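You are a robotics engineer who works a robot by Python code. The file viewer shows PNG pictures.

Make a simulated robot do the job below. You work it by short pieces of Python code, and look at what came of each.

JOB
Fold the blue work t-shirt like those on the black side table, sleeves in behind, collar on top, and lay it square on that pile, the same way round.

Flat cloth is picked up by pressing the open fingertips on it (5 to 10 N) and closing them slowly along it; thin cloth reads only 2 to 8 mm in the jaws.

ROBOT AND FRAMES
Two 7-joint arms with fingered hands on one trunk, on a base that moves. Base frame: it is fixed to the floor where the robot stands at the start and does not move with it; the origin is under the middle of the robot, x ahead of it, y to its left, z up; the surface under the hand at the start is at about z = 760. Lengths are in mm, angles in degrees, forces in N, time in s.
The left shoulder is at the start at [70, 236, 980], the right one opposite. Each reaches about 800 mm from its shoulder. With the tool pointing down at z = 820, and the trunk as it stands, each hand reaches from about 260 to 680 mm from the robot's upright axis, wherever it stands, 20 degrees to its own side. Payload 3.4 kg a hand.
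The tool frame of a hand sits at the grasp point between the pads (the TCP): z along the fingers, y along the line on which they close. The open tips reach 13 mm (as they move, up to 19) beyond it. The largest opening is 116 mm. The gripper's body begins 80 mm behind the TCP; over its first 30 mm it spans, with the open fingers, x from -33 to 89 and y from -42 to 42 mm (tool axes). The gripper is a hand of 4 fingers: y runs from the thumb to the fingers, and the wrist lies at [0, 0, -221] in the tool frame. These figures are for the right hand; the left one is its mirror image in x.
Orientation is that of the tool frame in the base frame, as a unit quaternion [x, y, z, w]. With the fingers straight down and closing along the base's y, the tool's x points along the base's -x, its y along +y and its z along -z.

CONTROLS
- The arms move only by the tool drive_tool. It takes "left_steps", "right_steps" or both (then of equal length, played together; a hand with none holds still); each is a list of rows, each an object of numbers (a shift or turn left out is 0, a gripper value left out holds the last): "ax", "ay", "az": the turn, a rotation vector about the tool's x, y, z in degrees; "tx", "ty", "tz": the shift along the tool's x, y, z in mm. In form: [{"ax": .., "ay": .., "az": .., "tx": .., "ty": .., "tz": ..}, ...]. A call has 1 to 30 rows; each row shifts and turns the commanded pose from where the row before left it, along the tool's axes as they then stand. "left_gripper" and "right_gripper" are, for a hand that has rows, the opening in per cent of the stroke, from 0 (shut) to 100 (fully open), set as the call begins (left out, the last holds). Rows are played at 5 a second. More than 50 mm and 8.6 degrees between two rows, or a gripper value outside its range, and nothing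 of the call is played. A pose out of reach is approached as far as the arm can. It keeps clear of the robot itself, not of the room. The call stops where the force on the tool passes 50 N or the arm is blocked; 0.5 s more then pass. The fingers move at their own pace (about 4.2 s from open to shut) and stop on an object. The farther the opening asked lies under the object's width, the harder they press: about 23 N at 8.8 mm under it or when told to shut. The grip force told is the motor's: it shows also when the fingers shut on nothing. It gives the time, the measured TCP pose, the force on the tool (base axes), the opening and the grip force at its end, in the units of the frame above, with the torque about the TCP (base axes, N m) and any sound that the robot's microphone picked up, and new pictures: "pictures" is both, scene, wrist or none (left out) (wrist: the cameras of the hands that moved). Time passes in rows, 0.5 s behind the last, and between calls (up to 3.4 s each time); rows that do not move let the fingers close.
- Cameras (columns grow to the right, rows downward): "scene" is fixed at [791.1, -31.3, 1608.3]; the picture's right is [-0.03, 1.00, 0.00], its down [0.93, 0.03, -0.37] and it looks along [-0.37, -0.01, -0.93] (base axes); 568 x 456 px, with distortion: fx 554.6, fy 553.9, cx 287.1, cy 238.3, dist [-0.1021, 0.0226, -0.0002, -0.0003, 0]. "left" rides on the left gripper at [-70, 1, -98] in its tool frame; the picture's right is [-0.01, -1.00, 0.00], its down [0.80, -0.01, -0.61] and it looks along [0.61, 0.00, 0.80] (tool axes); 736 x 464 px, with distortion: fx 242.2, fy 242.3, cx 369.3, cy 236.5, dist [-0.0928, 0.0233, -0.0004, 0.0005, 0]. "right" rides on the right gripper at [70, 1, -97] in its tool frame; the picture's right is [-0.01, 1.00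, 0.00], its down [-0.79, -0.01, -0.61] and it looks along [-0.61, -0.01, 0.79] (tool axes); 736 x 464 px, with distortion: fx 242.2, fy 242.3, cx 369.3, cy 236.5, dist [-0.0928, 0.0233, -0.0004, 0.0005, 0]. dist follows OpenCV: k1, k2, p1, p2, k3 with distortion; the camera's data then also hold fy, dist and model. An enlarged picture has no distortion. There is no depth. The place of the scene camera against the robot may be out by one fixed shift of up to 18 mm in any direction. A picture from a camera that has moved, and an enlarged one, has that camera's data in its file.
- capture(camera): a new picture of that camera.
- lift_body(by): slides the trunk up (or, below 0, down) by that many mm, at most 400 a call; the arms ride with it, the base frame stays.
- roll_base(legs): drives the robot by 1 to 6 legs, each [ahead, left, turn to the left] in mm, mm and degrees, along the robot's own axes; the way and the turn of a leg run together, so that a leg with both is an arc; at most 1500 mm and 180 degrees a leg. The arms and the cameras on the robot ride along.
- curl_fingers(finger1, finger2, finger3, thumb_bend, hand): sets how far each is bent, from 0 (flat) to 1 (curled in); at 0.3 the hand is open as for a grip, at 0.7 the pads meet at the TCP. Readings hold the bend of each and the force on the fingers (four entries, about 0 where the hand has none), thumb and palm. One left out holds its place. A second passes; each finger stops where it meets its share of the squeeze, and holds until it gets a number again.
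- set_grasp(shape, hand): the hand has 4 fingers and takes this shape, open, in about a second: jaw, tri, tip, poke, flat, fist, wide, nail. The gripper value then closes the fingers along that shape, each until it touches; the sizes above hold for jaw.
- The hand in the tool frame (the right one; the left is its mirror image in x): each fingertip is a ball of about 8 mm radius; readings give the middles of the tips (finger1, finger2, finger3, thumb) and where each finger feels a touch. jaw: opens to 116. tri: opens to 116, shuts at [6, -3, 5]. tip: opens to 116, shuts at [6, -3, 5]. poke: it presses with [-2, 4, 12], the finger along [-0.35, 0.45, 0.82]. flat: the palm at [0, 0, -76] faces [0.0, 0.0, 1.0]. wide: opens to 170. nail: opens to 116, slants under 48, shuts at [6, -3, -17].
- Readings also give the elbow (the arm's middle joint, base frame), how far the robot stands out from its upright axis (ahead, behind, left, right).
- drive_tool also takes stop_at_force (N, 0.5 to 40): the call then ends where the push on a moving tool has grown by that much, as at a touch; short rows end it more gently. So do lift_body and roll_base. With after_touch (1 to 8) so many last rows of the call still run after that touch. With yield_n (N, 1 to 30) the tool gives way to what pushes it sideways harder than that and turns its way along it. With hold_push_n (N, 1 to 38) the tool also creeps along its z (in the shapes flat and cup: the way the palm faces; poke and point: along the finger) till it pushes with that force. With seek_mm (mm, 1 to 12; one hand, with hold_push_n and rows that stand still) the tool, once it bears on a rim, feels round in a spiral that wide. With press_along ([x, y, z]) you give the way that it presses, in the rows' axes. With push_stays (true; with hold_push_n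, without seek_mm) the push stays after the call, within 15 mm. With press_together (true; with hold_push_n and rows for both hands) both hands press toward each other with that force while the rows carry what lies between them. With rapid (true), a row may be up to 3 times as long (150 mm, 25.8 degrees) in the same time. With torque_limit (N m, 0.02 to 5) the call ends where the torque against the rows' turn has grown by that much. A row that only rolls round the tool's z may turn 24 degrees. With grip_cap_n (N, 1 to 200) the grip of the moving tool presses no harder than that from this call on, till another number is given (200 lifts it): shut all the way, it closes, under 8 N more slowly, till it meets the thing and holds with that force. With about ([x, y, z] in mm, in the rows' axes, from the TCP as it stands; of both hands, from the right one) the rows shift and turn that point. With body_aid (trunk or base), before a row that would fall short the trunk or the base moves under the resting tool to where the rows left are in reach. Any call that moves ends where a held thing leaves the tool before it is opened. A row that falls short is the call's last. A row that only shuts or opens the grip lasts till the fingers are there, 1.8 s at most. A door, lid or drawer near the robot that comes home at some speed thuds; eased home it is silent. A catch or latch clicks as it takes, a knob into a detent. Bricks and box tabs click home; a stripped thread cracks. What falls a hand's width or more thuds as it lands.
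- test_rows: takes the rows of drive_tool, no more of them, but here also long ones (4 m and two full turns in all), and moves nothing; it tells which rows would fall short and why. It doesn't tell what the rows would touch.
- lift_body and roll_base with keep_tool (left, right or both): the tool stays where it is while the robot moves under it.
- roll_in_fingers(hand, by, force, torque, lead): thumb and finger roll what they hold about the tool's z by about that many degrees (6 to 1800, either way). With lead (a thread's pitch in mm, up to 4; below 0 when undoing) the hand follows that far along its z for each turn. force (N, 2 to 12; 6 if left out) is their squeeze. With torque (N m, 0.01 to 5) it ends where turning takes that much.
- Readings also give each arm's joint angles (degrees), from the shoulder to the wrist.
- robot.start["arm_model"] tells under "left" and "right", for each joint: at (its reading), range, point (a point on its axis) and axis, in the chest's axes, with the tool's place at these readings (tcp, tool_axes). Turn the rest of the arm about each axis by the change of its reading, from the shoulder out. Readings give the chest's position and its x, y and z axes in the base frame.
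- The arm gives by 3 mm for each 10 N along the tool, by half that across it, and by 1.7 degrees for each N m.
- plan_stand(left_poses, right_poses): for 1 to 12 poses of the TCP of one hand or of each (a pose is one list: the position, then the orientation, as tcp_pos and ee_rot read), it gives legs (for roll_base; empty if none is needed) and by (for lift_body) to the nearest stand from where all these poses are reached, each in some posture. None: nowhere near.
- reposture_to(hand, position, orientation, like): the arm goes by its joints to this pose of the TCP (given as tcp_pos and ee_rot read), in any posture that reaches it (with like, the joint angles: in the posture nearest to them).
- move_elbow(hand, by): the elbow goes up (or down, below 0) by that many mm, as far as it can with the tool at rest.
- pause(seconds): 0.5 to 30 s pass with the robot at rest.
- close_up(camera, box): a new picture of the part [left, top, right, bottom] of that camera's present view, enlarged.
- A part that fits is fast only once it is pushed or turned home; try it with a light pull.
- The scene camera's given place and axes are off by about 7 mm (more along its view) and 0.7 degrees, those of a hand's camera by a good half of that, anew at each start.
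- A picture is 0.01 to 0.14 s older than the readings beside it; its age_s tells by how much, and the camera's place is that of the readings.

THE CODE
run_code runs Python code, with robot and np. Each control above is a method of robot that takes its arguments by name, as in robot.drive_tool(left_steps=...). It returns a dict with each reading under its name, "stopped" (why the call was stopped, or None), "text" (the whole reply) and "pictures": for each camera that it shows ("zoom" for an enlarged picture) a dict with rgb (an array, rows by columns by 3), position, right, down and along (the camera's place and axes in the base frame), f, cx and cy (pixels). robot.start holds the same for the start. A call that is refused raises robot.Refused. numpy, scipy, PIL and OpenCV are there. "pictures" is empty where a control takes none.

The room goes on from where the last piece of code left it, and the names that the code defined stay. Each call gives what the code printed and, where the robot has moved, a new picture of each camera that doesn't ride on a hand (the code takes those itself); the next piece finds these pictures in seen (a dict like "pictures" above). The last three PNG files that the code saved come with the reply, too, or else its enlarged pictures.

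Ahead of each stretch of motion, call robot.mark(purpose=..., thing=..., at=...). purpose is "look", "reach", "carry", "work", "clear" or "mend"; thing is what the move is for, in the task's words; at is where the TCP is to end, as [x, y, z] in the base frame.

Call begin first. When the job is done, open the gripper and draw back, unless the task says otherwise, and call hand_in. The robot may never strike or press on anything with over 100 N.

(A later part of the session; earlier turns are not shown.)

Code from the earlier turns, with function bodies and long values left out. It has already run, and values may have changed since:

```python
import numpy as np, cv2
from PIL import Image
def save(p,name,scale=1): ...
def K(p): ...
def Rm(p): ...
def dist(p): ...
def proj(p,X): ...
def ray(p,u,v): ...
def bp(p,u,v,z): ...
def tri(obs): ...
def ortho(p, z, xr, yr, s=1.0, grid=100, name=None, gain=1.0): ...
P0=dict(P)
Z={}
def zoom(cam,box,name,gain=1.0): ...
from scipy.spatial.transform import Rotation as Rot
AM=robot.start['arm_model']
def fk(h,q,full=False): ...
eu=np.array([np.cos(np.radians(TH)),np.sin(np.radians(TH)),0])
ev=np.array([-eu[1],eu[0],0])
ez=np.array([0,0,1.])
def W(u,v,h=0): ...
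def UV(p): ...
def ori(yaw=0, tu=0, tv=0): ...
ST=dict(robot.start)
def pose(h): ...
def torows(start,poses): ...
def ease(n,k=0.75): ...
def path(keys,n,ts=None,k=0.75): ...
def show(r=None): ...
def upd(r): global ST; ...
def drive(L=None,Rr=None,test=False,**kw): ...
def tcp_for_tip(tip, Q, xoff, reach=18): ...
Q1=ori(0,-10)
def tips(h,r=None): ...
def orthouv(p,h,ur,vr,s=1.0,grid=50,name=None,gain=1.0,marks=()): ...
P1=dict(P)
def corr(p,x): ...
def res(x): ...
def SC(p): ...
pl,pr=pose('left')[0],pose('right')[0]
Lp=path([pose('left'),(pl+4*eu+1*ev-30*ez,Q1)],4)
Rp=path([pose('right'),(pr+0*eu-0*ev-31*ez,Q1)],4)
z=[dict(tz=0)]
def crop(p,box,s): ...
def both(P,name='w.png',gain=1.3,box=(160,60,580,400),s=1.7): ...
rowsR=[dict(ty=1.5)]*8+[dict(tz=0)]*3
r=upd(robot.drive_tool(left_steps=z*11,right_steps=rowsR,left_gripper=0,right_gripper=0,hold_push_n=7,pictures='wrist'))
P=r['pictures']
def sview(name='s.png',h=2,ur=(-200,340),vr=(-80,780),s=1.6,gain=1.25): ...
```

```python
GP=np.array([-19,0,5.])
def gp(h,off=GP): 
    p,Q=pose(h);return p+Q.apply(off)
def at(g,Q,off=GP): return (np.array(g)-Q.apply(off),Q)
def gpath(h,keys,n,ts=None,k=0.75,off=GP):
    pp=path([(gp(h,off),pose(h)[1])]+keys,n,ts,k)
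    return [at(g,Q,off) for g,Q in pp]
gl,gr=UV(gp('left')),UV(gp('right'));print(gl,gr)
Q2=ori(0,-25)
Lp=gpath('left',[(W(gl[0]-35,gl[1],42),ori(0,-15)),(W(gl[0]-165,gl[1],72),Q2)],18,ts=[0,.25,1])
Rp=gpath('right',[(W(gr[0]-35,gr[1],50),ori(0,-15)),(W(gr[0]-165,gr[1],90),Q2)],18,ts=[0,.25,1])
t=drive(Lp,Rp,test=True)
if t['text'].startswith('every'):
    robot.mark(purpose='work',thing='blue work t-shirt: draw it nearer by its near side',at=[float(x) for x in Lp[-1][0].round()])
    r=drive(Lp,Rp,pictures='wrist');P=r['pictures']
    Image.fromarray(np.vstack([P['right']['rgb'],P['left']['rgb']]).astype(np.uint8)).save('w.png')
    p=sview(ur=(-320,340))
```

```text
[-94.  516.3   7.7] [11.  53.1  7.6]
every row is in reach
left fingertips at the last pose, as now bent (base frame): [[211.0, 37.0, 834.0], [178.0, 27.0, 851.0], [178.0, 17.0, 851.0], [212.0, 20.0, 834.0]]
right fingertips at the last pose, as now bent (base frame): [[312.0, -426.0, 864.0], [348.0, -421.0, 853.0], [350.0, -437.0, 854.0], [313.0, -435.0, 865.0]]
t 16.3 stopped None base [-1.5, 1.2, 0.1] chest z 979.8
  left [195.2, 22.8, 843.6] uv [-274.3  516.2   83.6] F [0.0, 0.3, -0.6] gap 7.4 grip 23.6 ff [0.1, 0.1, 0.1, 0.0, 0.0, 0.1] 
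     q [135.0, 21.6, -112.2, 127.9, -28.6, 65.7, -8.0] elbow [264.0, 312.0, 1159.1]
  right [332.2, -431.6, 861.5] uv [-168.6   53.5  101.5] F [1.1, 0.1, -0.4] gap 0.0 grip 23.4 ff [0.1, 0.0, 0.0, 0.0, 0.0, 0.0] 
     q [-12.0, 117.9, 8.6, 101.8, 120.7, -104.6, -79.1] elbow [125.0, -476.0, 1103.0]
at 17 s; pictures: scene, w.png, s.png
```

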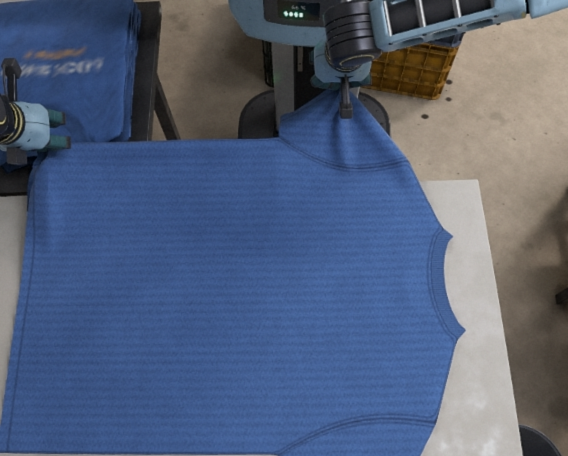

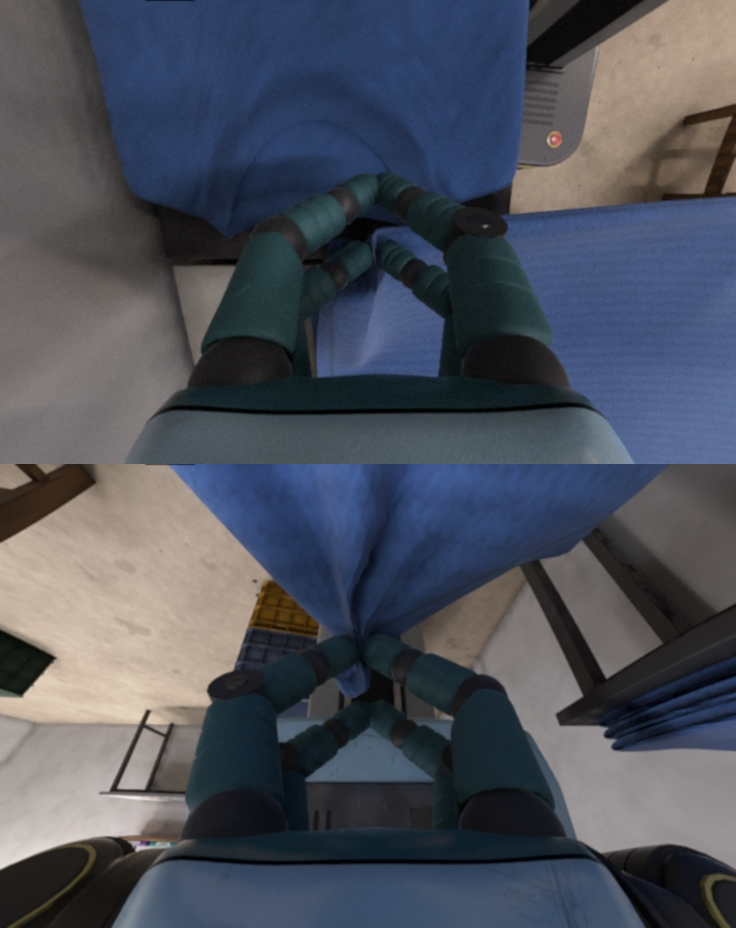

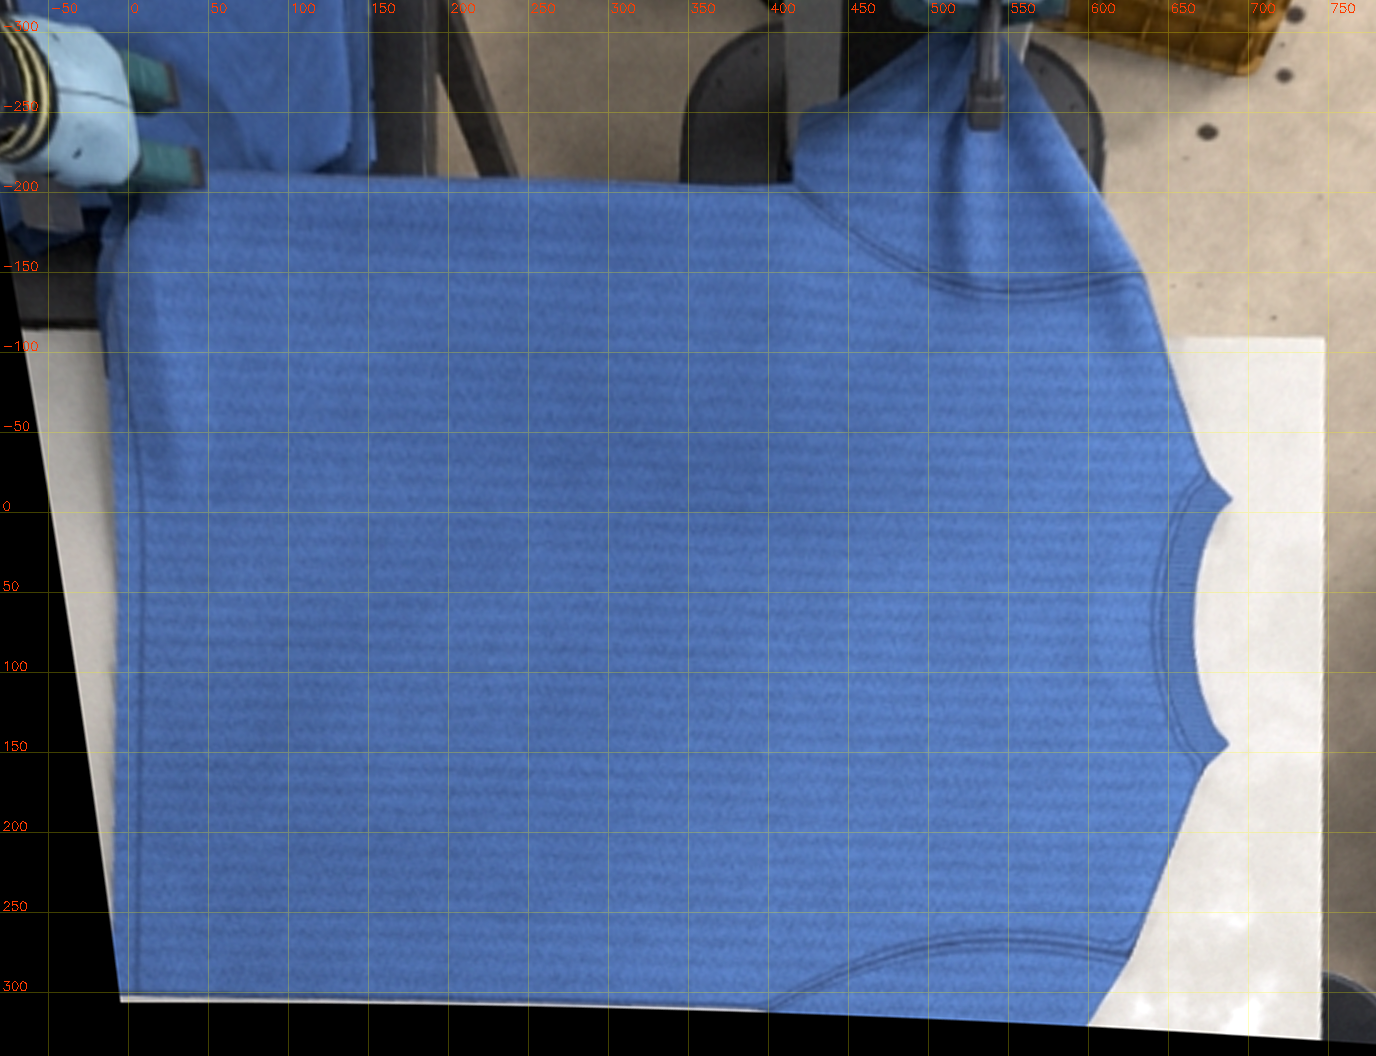

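```python
P2=dict(P); S2=p
a=orthouv(P['right'],55,(-340,-100),(-200,220),1.6,gain=1.6)
b=orthouv(SC(P1['scene']),55,(-540,-100),(-200,220),1.6,gain=1.5)
c=orthouv(P0['left'],55,(-540,-100),(-200,220),1.6,gain=1.3)
d=orthouv(P0['right'],55,(-340,-100),(-200,220),1.6,gain=1.6)
Image.fromarray(np.vstack([np.hstack([a,d]),np.hstack([b,c])])).save('a.png')
Z['r_pile2']=zoom('right',[60,0,560,300],'z1.png',1.9)
Z['l_pile2']=zoom('left',[540,120,736,320],'z2.png',1.8)
```

```text
z1.png (461, 736, 3) {'position': array([ 309.8, -432.8,  979.4]), 'right': array([-6.000e-02,  9.982e-01, -7.000e-04]), 'down': array([0.9745, 0.0587, 0.2164]), 'along': array([ 0.2161,  0.0122, -0.9763]), 'f': 323.5, 'cx': 456.1, 'cy': 347.2, 'age_s': 0.047}
z2.png (461, 736, 3) {'position': array([299.7,  30.1, 902.2]), 'right': array([ 0.0715, -0.9974, -0.0027]), 'down': array([-0.4593, -0.0355,  0.8875]), 'along': array([-0.8854, -0.0622, -0.4607]), 'f': 508.6, 'cx': -136.0, 'cy': 268.1, 'age_s': 0.029}
at 17 s; pictures: a.png, z1.png, z2.png
```

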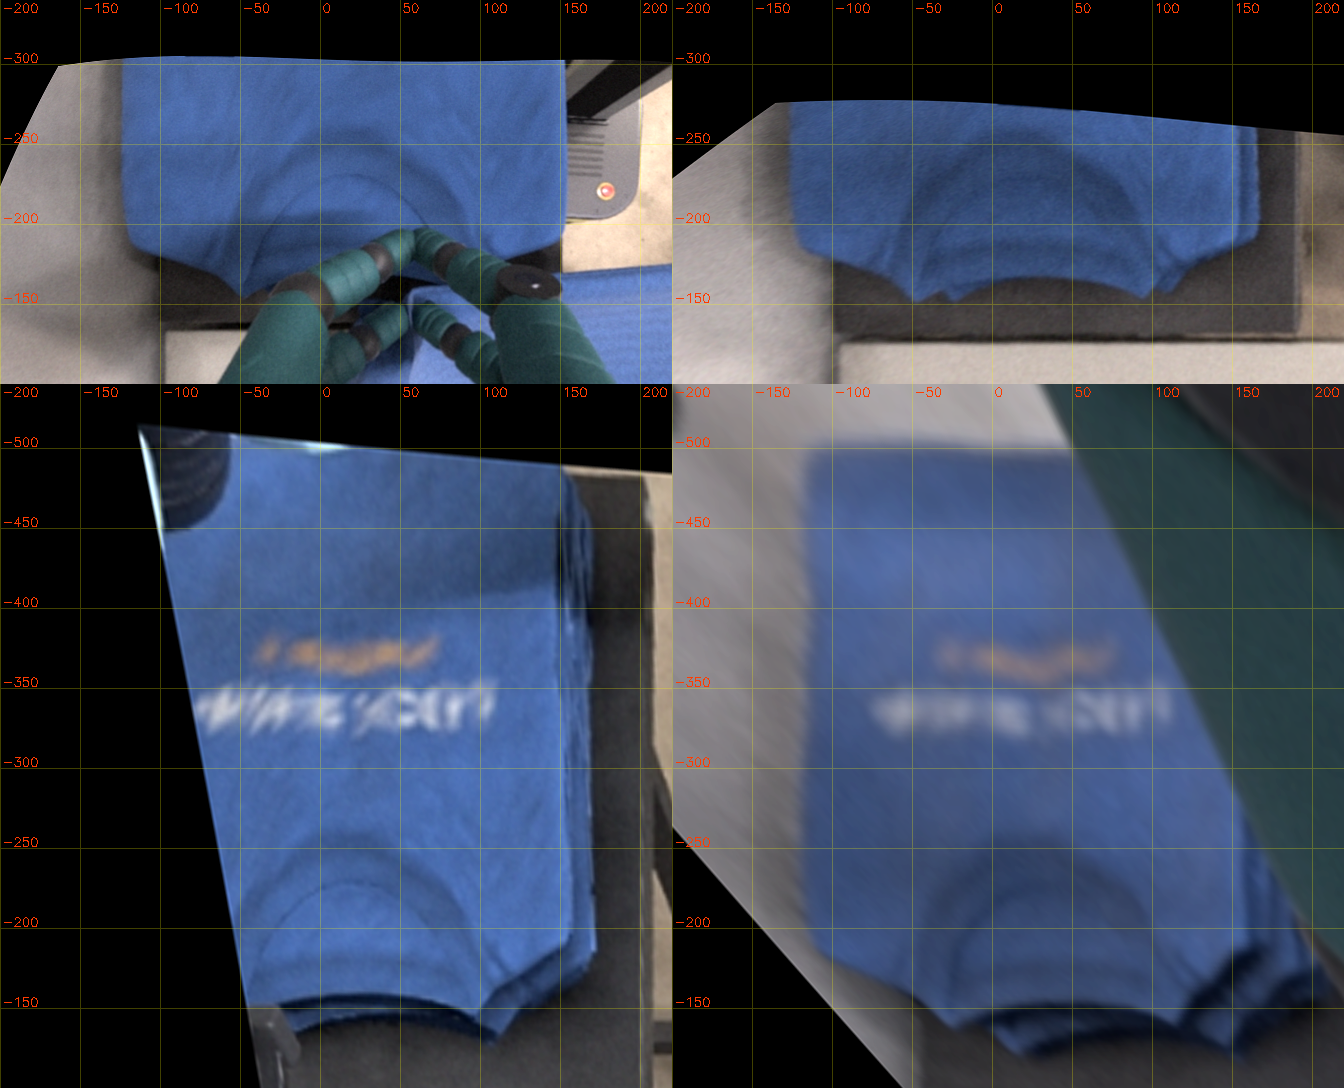

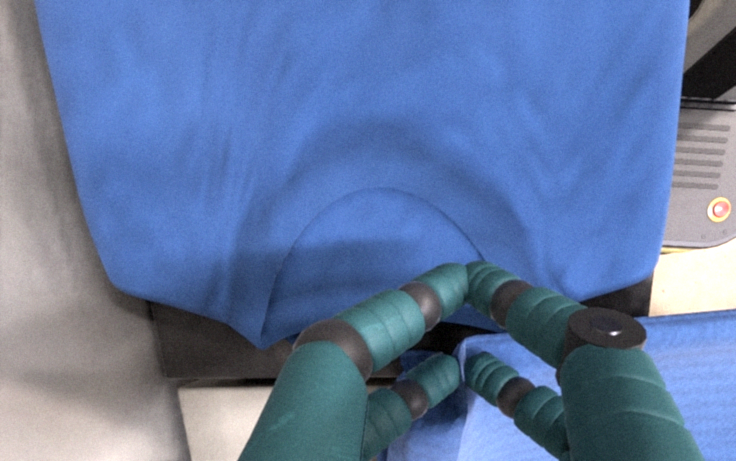

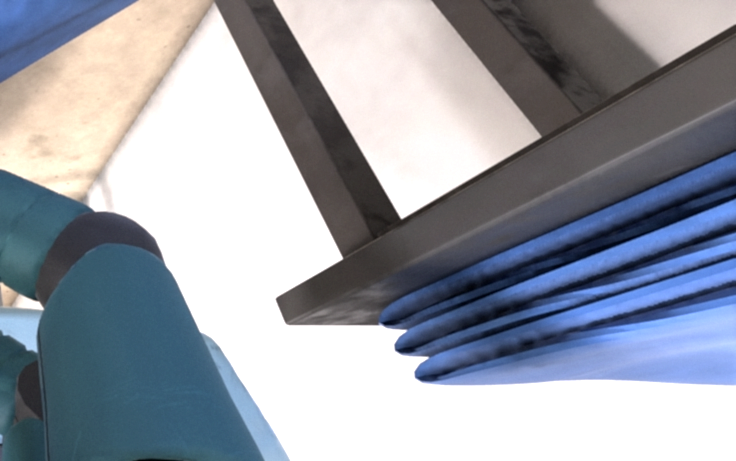

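```python
lz=Z['l_pile2']
print('wall',UV(bp(lz,213,5,0)),UV(bp(lz,88,195,0)))
def arc(uc,v,lst,tilts,sgn=1):
    return [(W(uc+sgn*r_*np.cos(np.radians(a)),v,3+r_*np.sin(np.radians(a))),ori(0,t)) for (a,r_),t in zip(lst,tilts)]
gl,gr=UV(gp('left')),UV(gp('right'));print(gl,gr)
KL=arc(-78,515,[(122,190),(82,182),(45,180),(14,187)],[-25,-25,-20,-12])
KR=arc(-89,53,[(107,101),(77,93),(46,90),(20,94)],[-25,-25,-25,-22])
ts=[0,.25,.52,.77,1]
Lp=gpath('left',KL,24,ts=ts);Rp=gpath('right',KR,24,ts=ts)
print([round(np.linalg.norm(a[0]+a[1].apply(GP)-b[0]-b[1].apply(GP))) for a,b in zip(Lp,Rp)],np.linalg.norm(gp('left')-gp('right')))
t=drive(Lp,Rp,test=True)
```

```text
wall [-802.8 -155.  -760. ] [-1424.4  -159.6  -760. ]
[-259.3  516.1   71. ] [-153.4   53.5   89. ]
[474, 473, 472, 471, 471, 470, 470, 470, 470, 470, 471, 471, 471, 471, 472, 472, 472, 473, 473, 473, 473, 473, 474, 474] 474.83581512200567
every row is in reach
left fingertips at the last pose, as now bent (base frame): [[572.0, 62.0, 812.0], [536.0, 51.0, 821.0], [536.0, 41.0, 821.0], [573.0, 45.0, 812.0]]
right fingertips at the last pose, as now bent (base frame): [[464.0, -417.0, 808.0], [501.0, -413.0, 798.0], [502.0, -428.0, 799.0], [465.0, -426.0, 809.0]]
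at 17 s; pictures: scene
```

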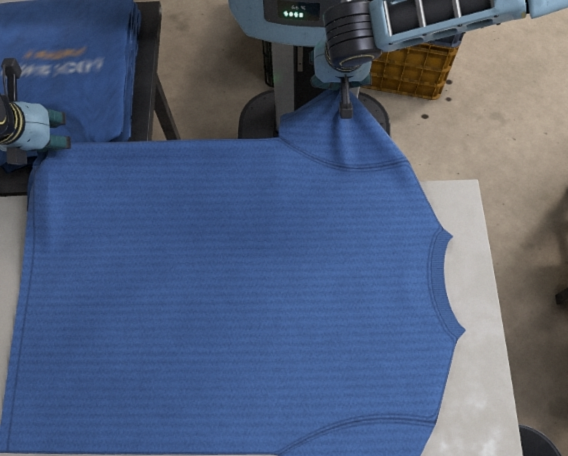

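```python
robot.mark(purpose='work',thing='blue work t-shirt: fold the near side and sleeve in',at=[float(x) for x in Lp[-1][0].round()])
r=drive(Lp,Rp,pictures='wrist');P=r['pictures']
def wr(P,name='w.png',gain=1.3):
    Image.fromarray(np.clip(np.hstack([P['right']['rgb'],P['left']['rgb']])*gain,0,255).astype(np.uint8)).save(name)
wr(P)
p=sview(ur=(-200,340))
```

```text
t 22.4 stopped None base [-1.5, 1.2, 0.1] chest z 980.6
  left [555.5, 47.0, 818.3] uv [ 86.8 515.8  58.3] F [-1.2, 0.2, 0.4] gap 7.4 grip 22.9 ff [0.1, 0.0, 0.1, 0.0, 0.0, 0.1] 
     q [108.0, -1.5, -122.5, 40.2, -46.1, 93.5, -51.6] elbow [334.0, 205.0, 1050.0]
  right [484.4, -422.7, 806.8] uv [-16.1  52.   46.8] F [0.1, -0.1, 0.2] gap 0.0 grip 23.2 ff [0.0, 0.1, 0.0, 0.0, 0.0, 0.0] 
     q [-55.8, 141.6, 26.7, 60.8, 132.8, -94.9, -93.1] elbow [268.0, -396.0, 1084.0]
at 22 s; pictures: scene, w.png, s.png
```

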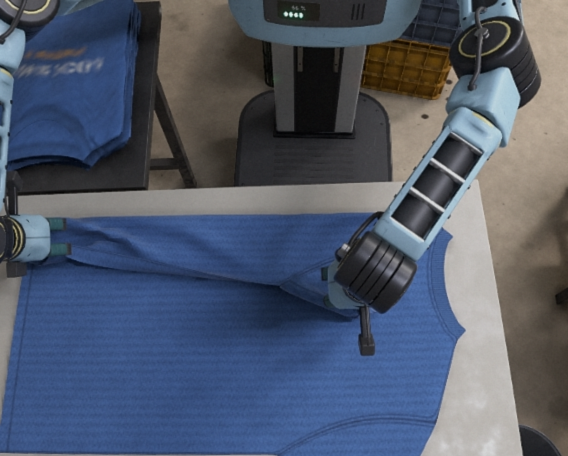

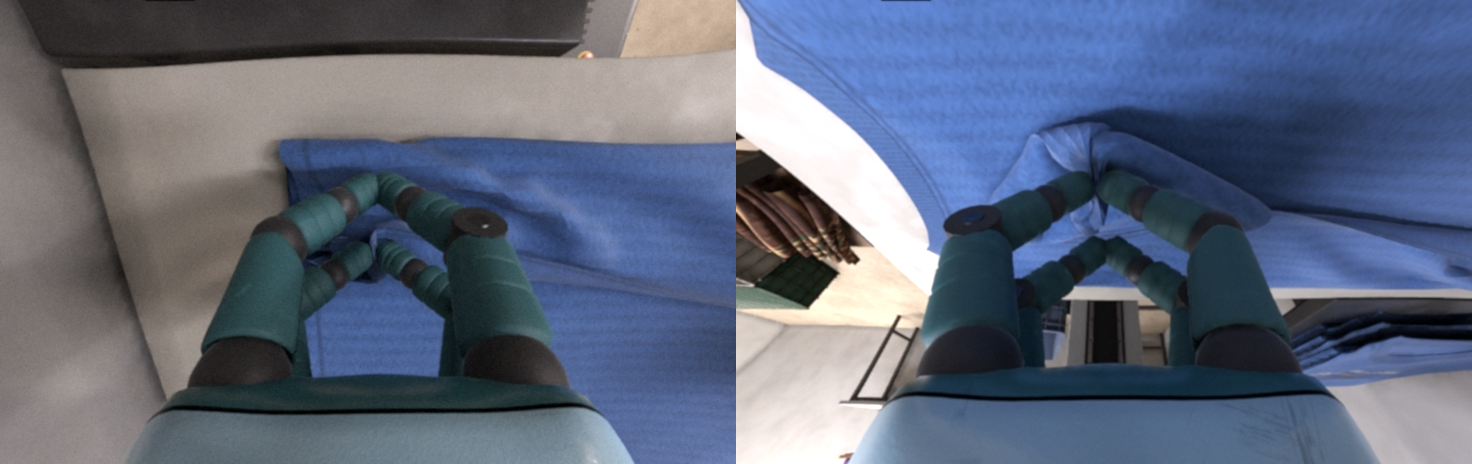

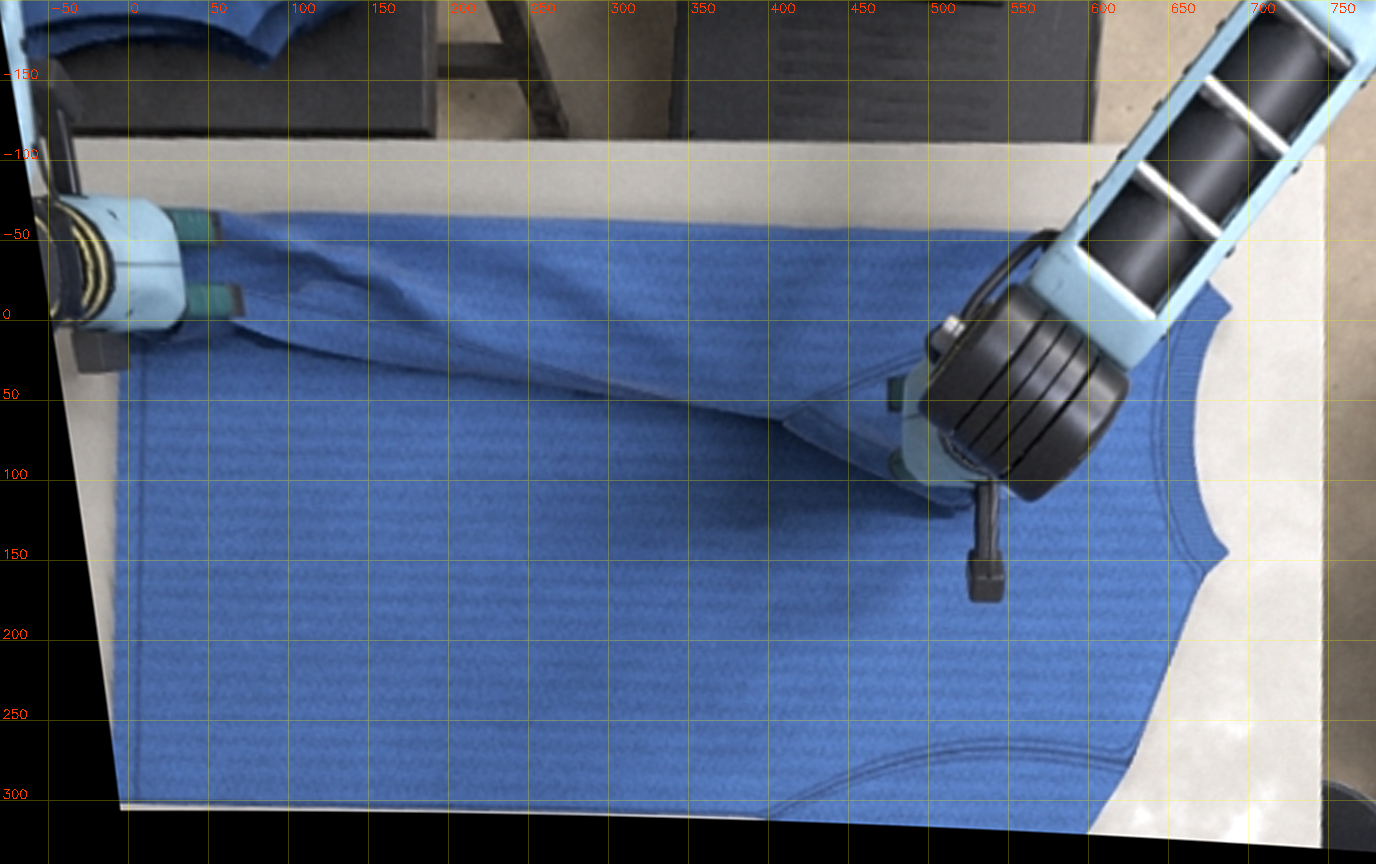

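```python
gl,gr=UV(gp('left')),UV(gp('right'));print(gl,gr)
Lp=gpath('left',[(W(gl[0]+1,gl[1],17),ori(0,-12))],5)
Rp=gpath('right',[(W(gr[0]+1,gr[1]-1,17),ori(0,-22))],5)
r=drive(Lp,Rp)
gl,gr=UV(gp('left')),UV(gp('right'));print(gl,gr)
robot.mark(purpose='clear',thing='blue work t-shirt: let go of the near side',at=[float(x) for x in pose('left')[0].round()])
Lp=gpath('left',[(W(gl[0],gl[1],16),ori(0,-12))],9,k=0)
Rp=gpath('right',[(W(gr[0],gr[1]-16,16),ori(0,-22))],9,k=0)
r=drive(Lp,Rp,left_gripper=42,right_gripper=38,pictures='wrist');P=r['pictures']
both(P,box=(130,40,610,400),s=1.5)
p=sview(ur=(-200,340))
```

```text
[104.3 515.8  49.5] [-0.4 51.9 35. ]
t 24.4 stopped None base [-1.5, 1.2, 0.1] chest z 980.6
  left [555.7, 47.7, 786.3] uv [ 87.  516.5  26.3] F [-0.8, -0.2, 1.3] gap 7.4 grip 22.9 ff [0.1, 0.1, 0.1, 0.0, 0.0, 0.1] 
     q [105.2, -0.9, -123.1, 41.9, -47.4, 89.9, -51.3] elbow [338.0, 208.0, 1037.0]
  right [485.1, -423.4, 788.7] uv [-15.4  51.3  28.7] F [0.7, -0.4, 0.3] gap 0.0 grip 22.8 ff [0.0, 0.0, 0.1, 0.0, 0.0, 0.1] 
     q [-57.7, 141.1, 27.0, 61.3, 132.3, -92.5, -93.3] elbow [270.0, -398.0, 1077.0]
[104.6 516.5  17.5] [ 0.3 51.3 17. ]
t 27.2 stopped None base [-1.5, 1.2, 0.1] chest z 980.6
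  left [555.8, 48.2, 783.7] uv [ 87.2 517.   23.7] F [-0.2, 0.2, 0.4] gap 27.1 grip 1.0 ff [0.0, 0.0, 0.1, 0.1, 0.1, 0.1] 
     q [105.0, -0.8, -123.1, 42.1, -47.6, 89.6, -51.2] elbow [338.0, 208.0, 1036.0]
  right [486.3, -440.0, 787.5] uv [-15.4  34.6  27.5] F [0.7, 0.3, 0.2] gap 43.7 grip 0.1 ff [0.0, 0.0, 0.1, 0.0, 0.0, 0.1] 
     q [-59.1, 140.6, 27.0, 57.9, 131.8, -93.3, -96.1] elbow [272.0, -400.0, 1071.0]
at 27 s; pictures: scene, w.png, s.png
```

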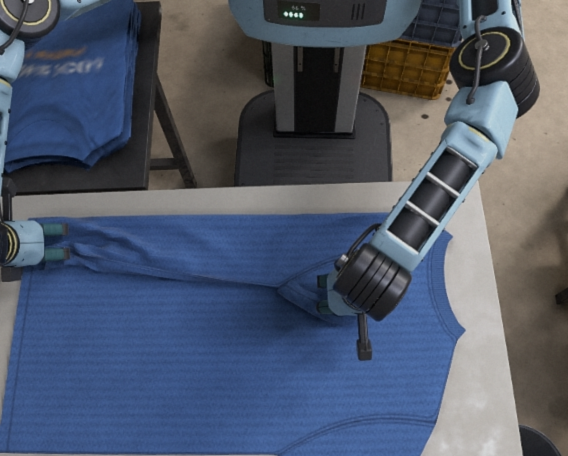

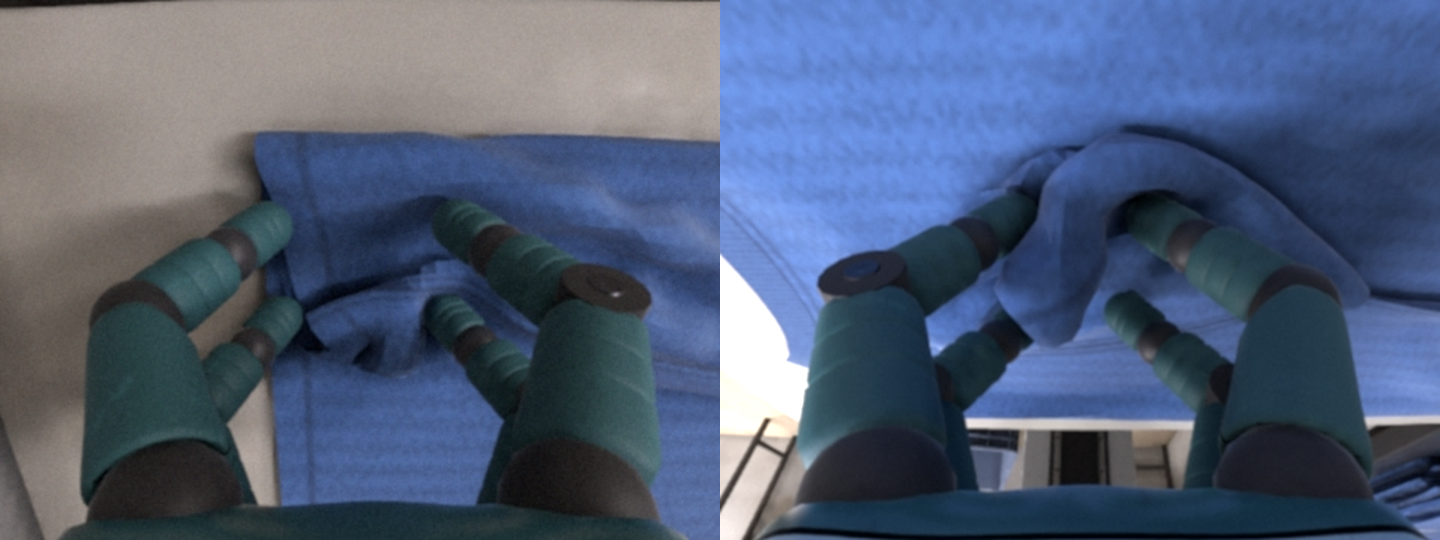

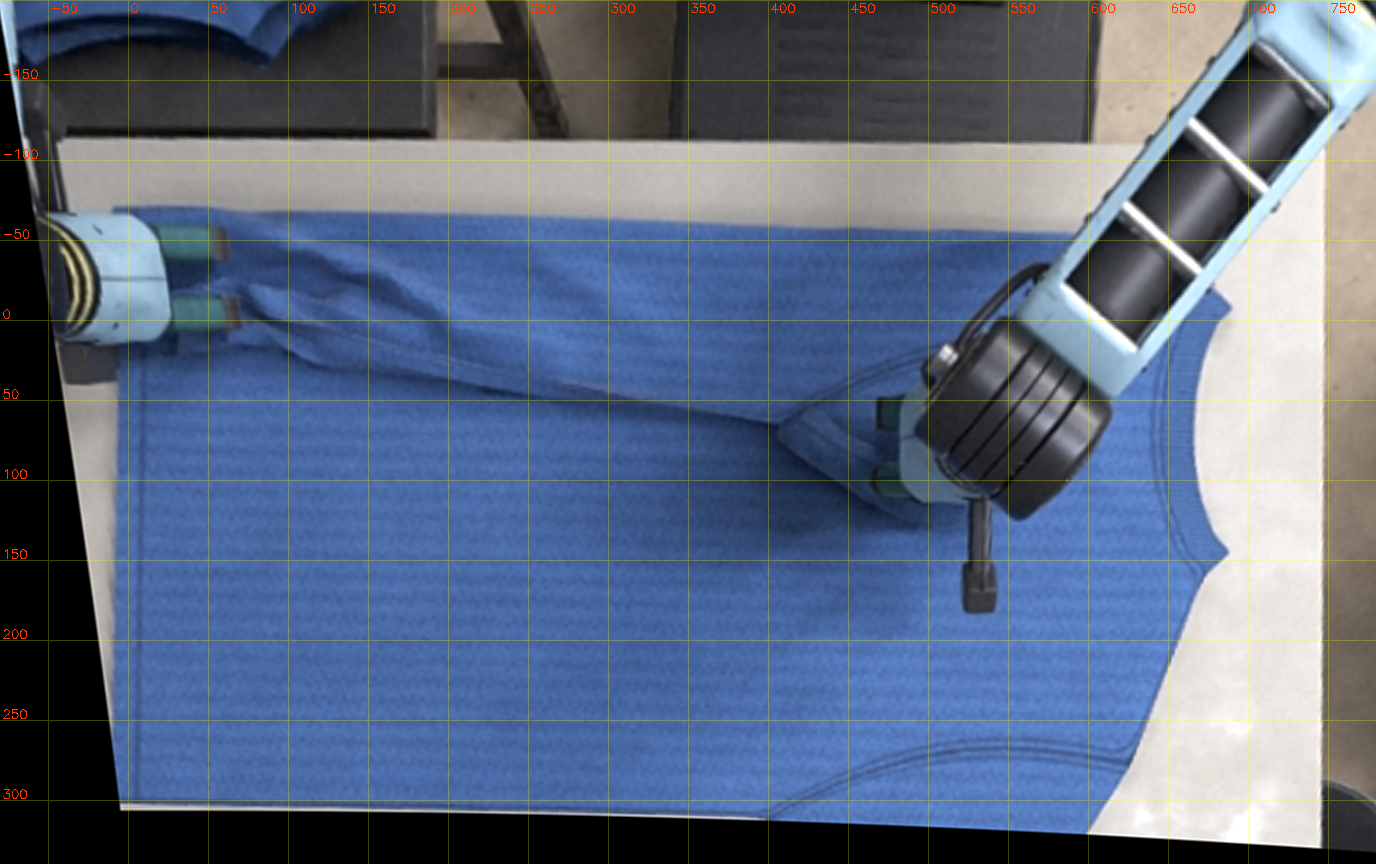

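```python
for h in('left','right'): print(h,[UV(t).tolist() for t in tips(h)])
Z['rg']=zoom('right',[270,130,500,330],'z1.png',1.6)
Z['lg']=zoom('left',[260,90,580,300],'z2.png',1.3)
Z['sg']=zoom('scene',[0,190,420,350],'z3.png',1.5)
```

```text
left [[104.9, 537.3, 16.0], [67.5, 533.3, 24.0], [67.5, 500.6, 23.3], [104.7, 494.6, 15.9]]
right [[-35.2, 65.1, 29.7], [0.4, 65.0, 15.4], [0.8, 3.3, 15.5], [-34.7, 5.2, 30.3]]
z1.png (461, 736, 3) {'position': array([ 457.6, -441.5,  903.9]), 'right': array([-0.0615,  0.9981, -0.0042]), 'down': array([0.9613, 0.0604, 0.2689]), 'along': array([ 0.2687,  0.0125, -0.9631]), 'f': 535.9, 'cx': 330.6, 'cy': 245.6, 'age_s': 0.047}
z2.png (461, 736, 3) {'position': array([643.9,  54.7, 865. ]), 'right': array([ 0.0777, -0.9969, -0.0036]), 'down': array([-0.6526, -0.0536,  0.7558]), 'along': array([-0.7537, -0.0563, -0.6548]), 'f': 491.2, 'cx': 252.3, 'cy': 322.7, 'age_s': 0.028}
z3.png (453, 568, 3) {'position': array([ 791.1,  -31.3, 1608.3]), 'right': array([-0.0314,  0.9995,  0.    ]), 'down': array([ 0.9283,  0.0292, -0.3706]), 'along': array([-0.3704, -0.0116, -0.9288]), 'f': 731.7, 'cx': 390.6, 'cy': 183.1, 'age_s': 0.056}
at 27 s; pictures: z1.png, z2.png, z3.png
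```

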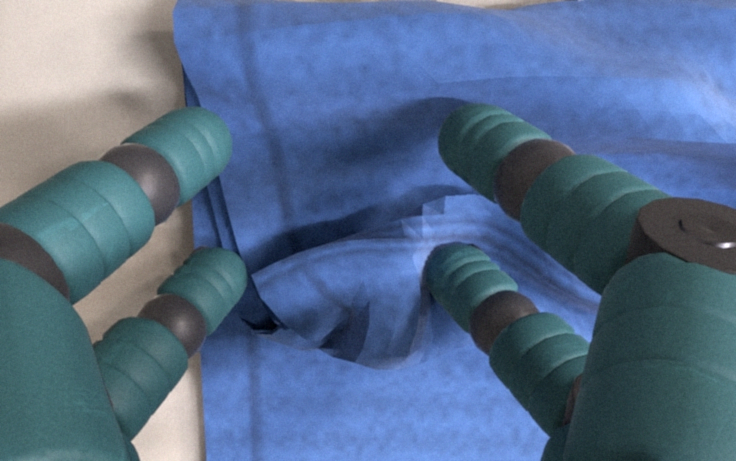

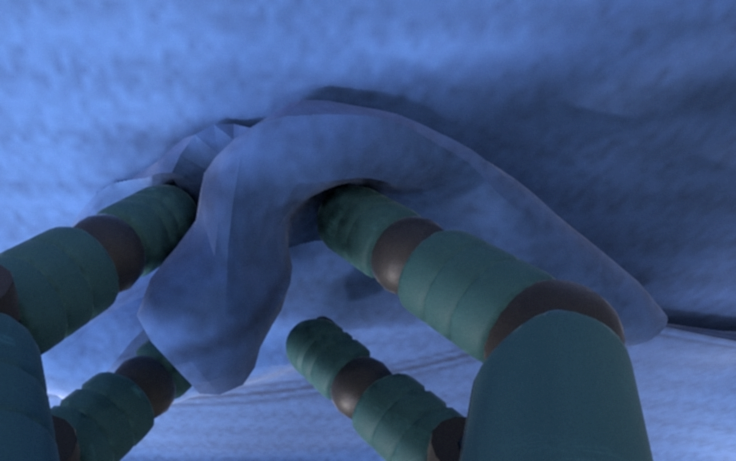

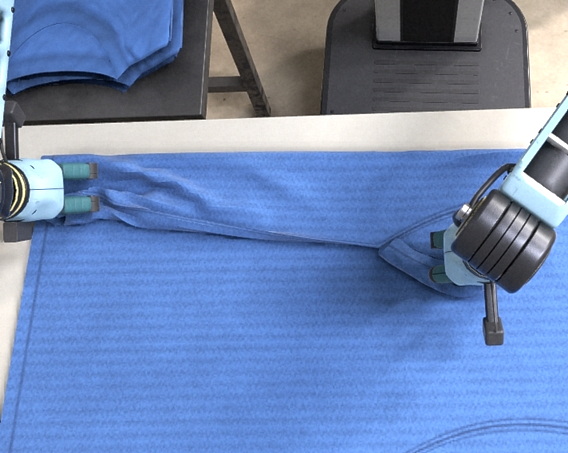

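```python
gl,gr=UV(gp('left')),UV(gp('right'));print(gl,gr)
Lp=gpath('left',[(W(gl[0]+30,gl[1],17),ori(0,-4)),(W(gl[0]+62,gl[1],20),ori(0,4)),(W(gl[0]+88,gl[1]+15,55),ori(0,12)),(W(gl[0]+92,gl[1]+45,110),ori(0,18))],16,ts=[0,.25,.5,.75,1],k=0.4)
Rp=gpath('right',[(W(gr[0]+20,gr[1],17),ori(0,-19)),(W(gr[0]+42,gr[1],19),ori(0,-14)),(W(gr[0]+62,gr[1]+15,55),ori(0,-2)),(W(gr[0]+70,gr[1]+40,110),ori(0,10))],16,ts=[0,.25,.5,.75,1],k=0.4)
print([UV(a+b.apply(GP))[2] for a,b in Lp])
t=drive(Lp,Rp,test=True)
if t['text'].startswith('every'):
    robot.mark(purpose='clear',thing='blue work t-shirt: brush the near flap flat and draw back',at=[float(x) for x in Lp[-1][0].round()])
    r=drive(Lp,Rp,left_gripper=36,right_gripper=36,pictures='wrist');P=r['pictures']
    wr(P);p=sview(ur=(-200,340))
```

```text
[104.7 517.   14.9] [ 0.4 34.6 15.8]
[np.float64(15.5), np.float64(16.2), np.float64(16.8), np.float64(17.1), np.float64(16.8), np.float64(16.3), np.float64(16.8), np.float64(20.0), np.float64(27.1), np.float64(37.5), np.float64(50.0), np.float64(63.3), np.float64(76.6), np.float64(89.2), np.float64(100.4), np.float64(110.0)]
every row is in reach
left fingertips at the last pose, as now bent (base frame): [[660.0, 121.0, 871.0], [624.0, 114.0, 859.0], [627.0, 80.0, 859.0], [663.0, 78.0, 871.0]]
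right fingertips at the last pose, as now bent (base frame): [[530.0, -367.0, 863.0], [567.0, -364.0, 870.0], [571.0, -425.0, 870.0], [534.0, -426.0, 863.0]]
t 30.0 stopped stopped in row 12 (left hand): the held thing left the tool; the commanded pose is now the measured one base [-1.5, 1.2, 0.1] chest z 980.6
  left [641.3, 72.1, 821.4] uv [174.1 535.   61.4] F [0.4, -0.4, -0.3] gap 40.6 grip 0.1 ff [0.0, 0.0, 0.0, 0.0, 0.1, 0.1] 
     q [111.9, 3.2, -125.9, 48.8, -58.6, 71.4, -49.0] elbow [331.0, 228.0, 1067.0]
  right [544.2, -418.4, 826.0] uv [43.9 52.2 66. ] F [0.8, 0.4, -0.3] gap 41.3 grip 0.1 ff [0.1, 0.0, 0.0, 0.0, 0.0, 0.0] 
     q [-49.6, 136.4, 30.2, 66.7, 128.1, -78.7, -90.4] elbow [245.0, -414.0, 1097.0]
at 30 s; pictures: scene, w.png, s.png
```

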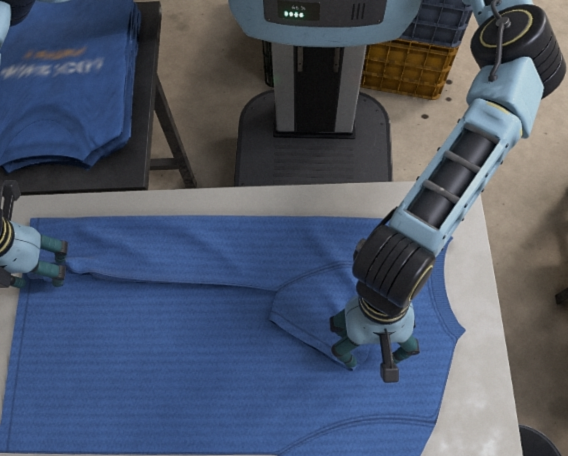

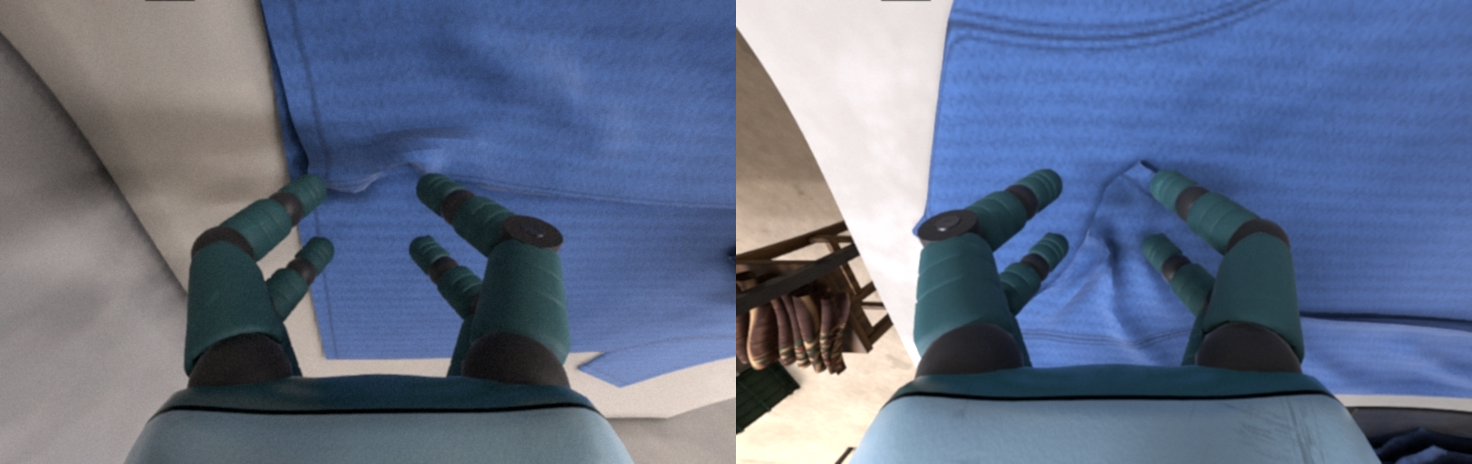

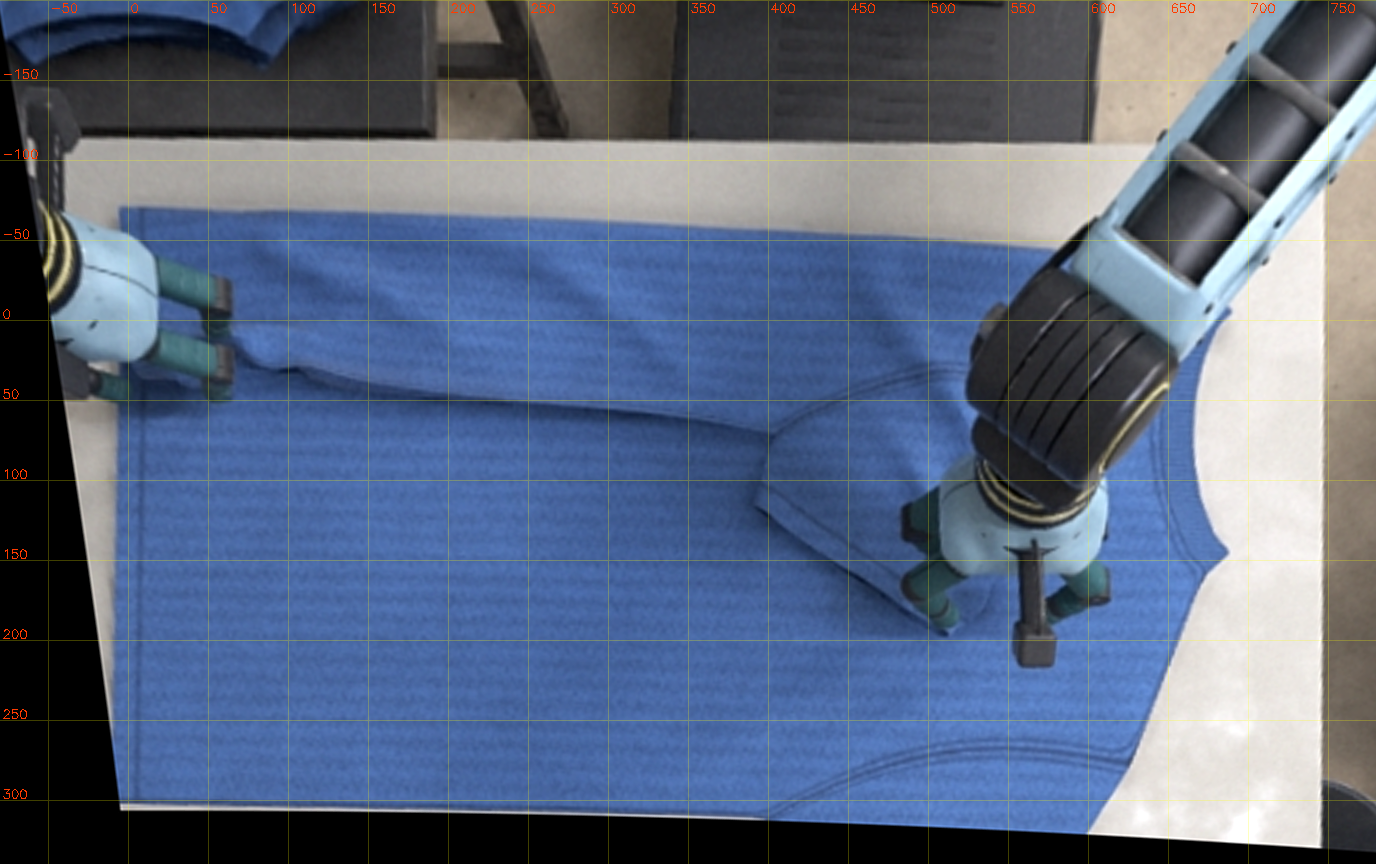

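```python
QA=ori(0,15);QV=ori(0,0)
GO=np.array([19,0,5.])
aR=at(W(172,380,17),QA,GO)
Rp=path([pose('right'),(aR[0]+[-18,-50,45],ori(0,12)),aR],13,ts=[0,.68,1])
eL=W(16,522,26)
Lp=path([pose('left'),(W(45,524,62),ori(0,2)),(eL,QV)],13,ts=[0,.68,1])
t=drive(Lp,Rp,test=True)
if t['text'].startswith('every'):
    robot.mark(purpose='mend',thing='blue work t-shirt: widen the near fold at the shoulder',at=[float(x) for x in eL.round()])
    r=drive(Lp,Rp)
    r=upd(robot.drive_tool(right_steps=z*5,hold_push_n=8,push_stays=True))
    r=upd(robot.drive_tool(left_steps=z*6,hold_push_n=2.5,pictures='wrist'))
    for h in('left','right'): print(h,[UV(t).tolist() for t in tips(h)])
    save(r['pictures']['left'],'w.png',1.5);p=sview(ur=(-200,340))
```

```text
right hand would fall short: row 6, 7, 8, 9, 10, 11, 13 (row 6: joint 1, 2 at its end (1 is at the shoulder); short by 49.0 mm and 2.0 degrees; another posture of the arm reaches the last pose; with body_aid the robot looks for a place from which the rows are in reach)
left fingertips at the last pose, as now bent (base frame): [[502.0, 78.0, 781.0], [464.0, 75.0, 781.0], [468.0, 18.0, 781.0], [506.0, 20.0, 781.0]]
right fingertips at the last pose, as now bent (base frame): [[648.0, -54.0, 777.0], [685.0, -51.0, 786.0], [689.0, -109.0, 786.0], [652.0, -112.0, 777.0]]
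at 30 s; pictures: scene
```

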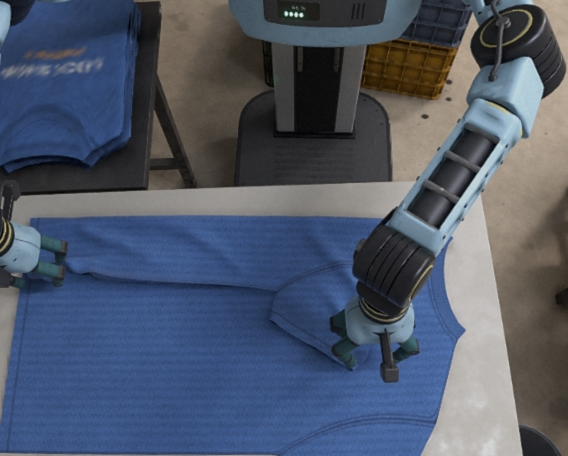

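```python
def chestT(base,dz=0):
    return np.array([base[0]+3,base[1]-1.5,980.5+dz]),Rot.from_euler('z',base[2],degrees=True)
def fkw(h,q,base,dz=0):
    c,Cr=chestT(base,dz);p,Om,pts,axs=fk(h,q,True)
    return c+Cr.apply(p),Cr*Rot.from_matrix(Om),c+Cr.apply(pts),Cr.apply(axs)
LIM={h:np.array(AM[h]['range']) for h in AM}
def ik(h,p,Q,base,dz,q0,it=60,wlim=1.0):
    q=np.array(q0,float);lo,hi=LIM[h].T;mid=(lo+hi)/2;half=(hi-lo)/2
    for i in range(it):
        P_,R_,pts,axs=fkw(h,q,base,dz)
        e=np.r_[(p-P_)/200,(Q*R_.inv()).as_rotvec()]
        J=np.vstack([np.cross(axs,P_-pts).T/200,axs.T])
        Ji=J.T@np.linalg.inv(J@J.T+1e-3*np.eye(6))
        x=(q-mid)/half;g=-wlim*0.25*x**5
        g[3]=0
        dq=Ji@np.clip(e,-.5,.5)+(np.eye(7)-Ji@J)@g*(i<it-12)
        q=np.clip(q+np.degrees(np.clip(dq,-.3,.3)),lo,hi)
    P_,R_,pts,axs=fkw(h,q,base,dz)
    return q,np.linalg.norm(p-P_)+np.degrees((Q*R_.inv()).magnitude()),pts
def allik(h,p,Q,base,dz=0,n=30,seed=0):
    rng=np.random.default_rng(seed);out={}
    for i in range(n):
        q0=LIM[h][:,0]+rng.random(7)*(LIM[h][:,1]-LIM[h][:,0])
        q,e,pts=ik(h,p,Q,base,dz,q0)
        if e<2:
            key=(q[1]>90,q[5]>0,q[2]>0,q[4]>0)
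            m=np.min(np.minimum(q-LIM[h][:,0],LIM[h][:,1]-q))
            if key not in out or m>out[key][1]: out[key]=(q,m,pts[3])
    for k,(q,m,el) in out.items(): print('   ',q.round(),'margin',round(m),'elbow',el.round())
    return out
B=ST['robot x, y, heading']
for h in('left','right'): print(fkw(h,ST[h+'_joint angles'],B)[0],ST[h+'_tcp_pos'])
for nm,p_,Q_,b in [('anchor',aR[0],aR[1],B),('anchor fwd',aR[0],aR[1],(215,-55,3.9)),('far hem',W(311,35,16),ori(0,12),(215,-55,3.9)),
   ('hem pinch +90',W(-25,10,20),ori(90,0,-12),(170,-50,-25)),('hem pinch -90',W(-25,10,20),ori(-90,0,-12),(170,-50,-25)),
   ('hem end +90',W(-10,650,30),ori(90,0,-12),(60,100,-10)),
   ('fold end 180',W(-15,345,20),ori(180),(100,20,-20)),('pile -90',W(-480,-85,85),ori(-90,0,-12),(60,0,-60))]:
    print(nm);allik('right',p_,Q_,b)
```

```text
[638.15850532  74.21720865 824.79055157] [641.3, 72.1, 821.4]
[ 542.14377163 -416.53758081  829.67233241] [544.2, -418.4, 826.0]
anchor
    [ 91.   6. -89.  41. -98.  79. 122.] margin 29 elbow [ 344. -236.  989.]
    [ 87.   6. -77.  41.  71. -83. -59.] margin 29 elbow [ 345. -234.  975.]
anchor fwd
    [  87.   31.  -84.  113. -105.   93.  171.] margin 1 elbow [ 558. -385.  972.]
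    [ 85.  30. -82. 113.  74. -95. -10.] margin 20 elbow [ 558. -384.  964.]
far hem
    [ 97.  61. -99.  79. -90.  77. 107.] margin 38 elbow [ 472. -502.  997.]
    [ 105.  -19.  109.   79.  -97.  -73. -148.] margin 4 elbow [ 557. -204. 1040.]
    [-50. 133.  26.  78. -57.  56. 101.] margin 14 elbow [ 480. -465. 1090.]
    [ 74.  60. -65.  78.  77. -88. -74.] margin 27 elbow [ 474. -498.  949.]
    [109. -18. 115.  79.  78.  69.  33.] margin 5 elbow [ 555. -210. 1056.]
    [-53. 130.  34.  78. 116. -60. -77.] margin 13 elbow [ 478. -476. 1075.]
hem pinch +90
    [ 104.   56. -103.  114.  -94.   91.   29.] margin 24 elbow [ 204. -557. 1017.]
    [ 100.   56.  -99.  114.   85.  -93. -151.] margin 21 elbow [ 204. -558. 1009.]
    [-45. 137.  40. 114. -77.  70.  27.] margin 10 elbow [ 213. -519. 1116.]
hem pinch -90
    [ 105.   55. -104.  114.  -94.   91. -151.] margin 21 elbow [ 204. -557. 1020.]
    [ 95.  56. -93. 114.  83. -96.  28.] margin 19 elbow [ 204. -559.  995.]
    [-46. 136.  41. 114. 102. -71.  27.] margin 11 elbow [ 212. -523. 1111.]
hem end +90
    [ 105.  -21. -100.   67.  -75.   93.   72.] margin 2 elbow [ 345.  -65. 1040.]
    [ 101.  -20.  -96.   67.  100.  -96. -107.] margin 3 elbow [ 349.  -68. 1026.]
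fold end 180
    [ 106.   22. -102.  107.  -78.   80.  -32.] margin 35 elbow [ 302. -383. 1047.]
    [ 105.   22. -102.  106.  102.  -80.  149.] margin 23 elbow [ 302. -383. 1046.]
pile -90
    [-30. 133.  26. 104. -67.  66. 150.] margin 14 elbow [-215. -376. 1138.]
    [ 96.  65. -83. 104. -95.  96. 154.] margin 18 elbow [-242. -417.  999.]
    [-35. 126.  36. 104. 106. -72. -28.] margin 21 elbow [-228. -387. 1111.]
    [ 95.  65. -82. 104.  84. -97. -26.] margin 18 elbow [-242. -417.  998.]
at 30 s; pictures: none, as the robot has not moved
```

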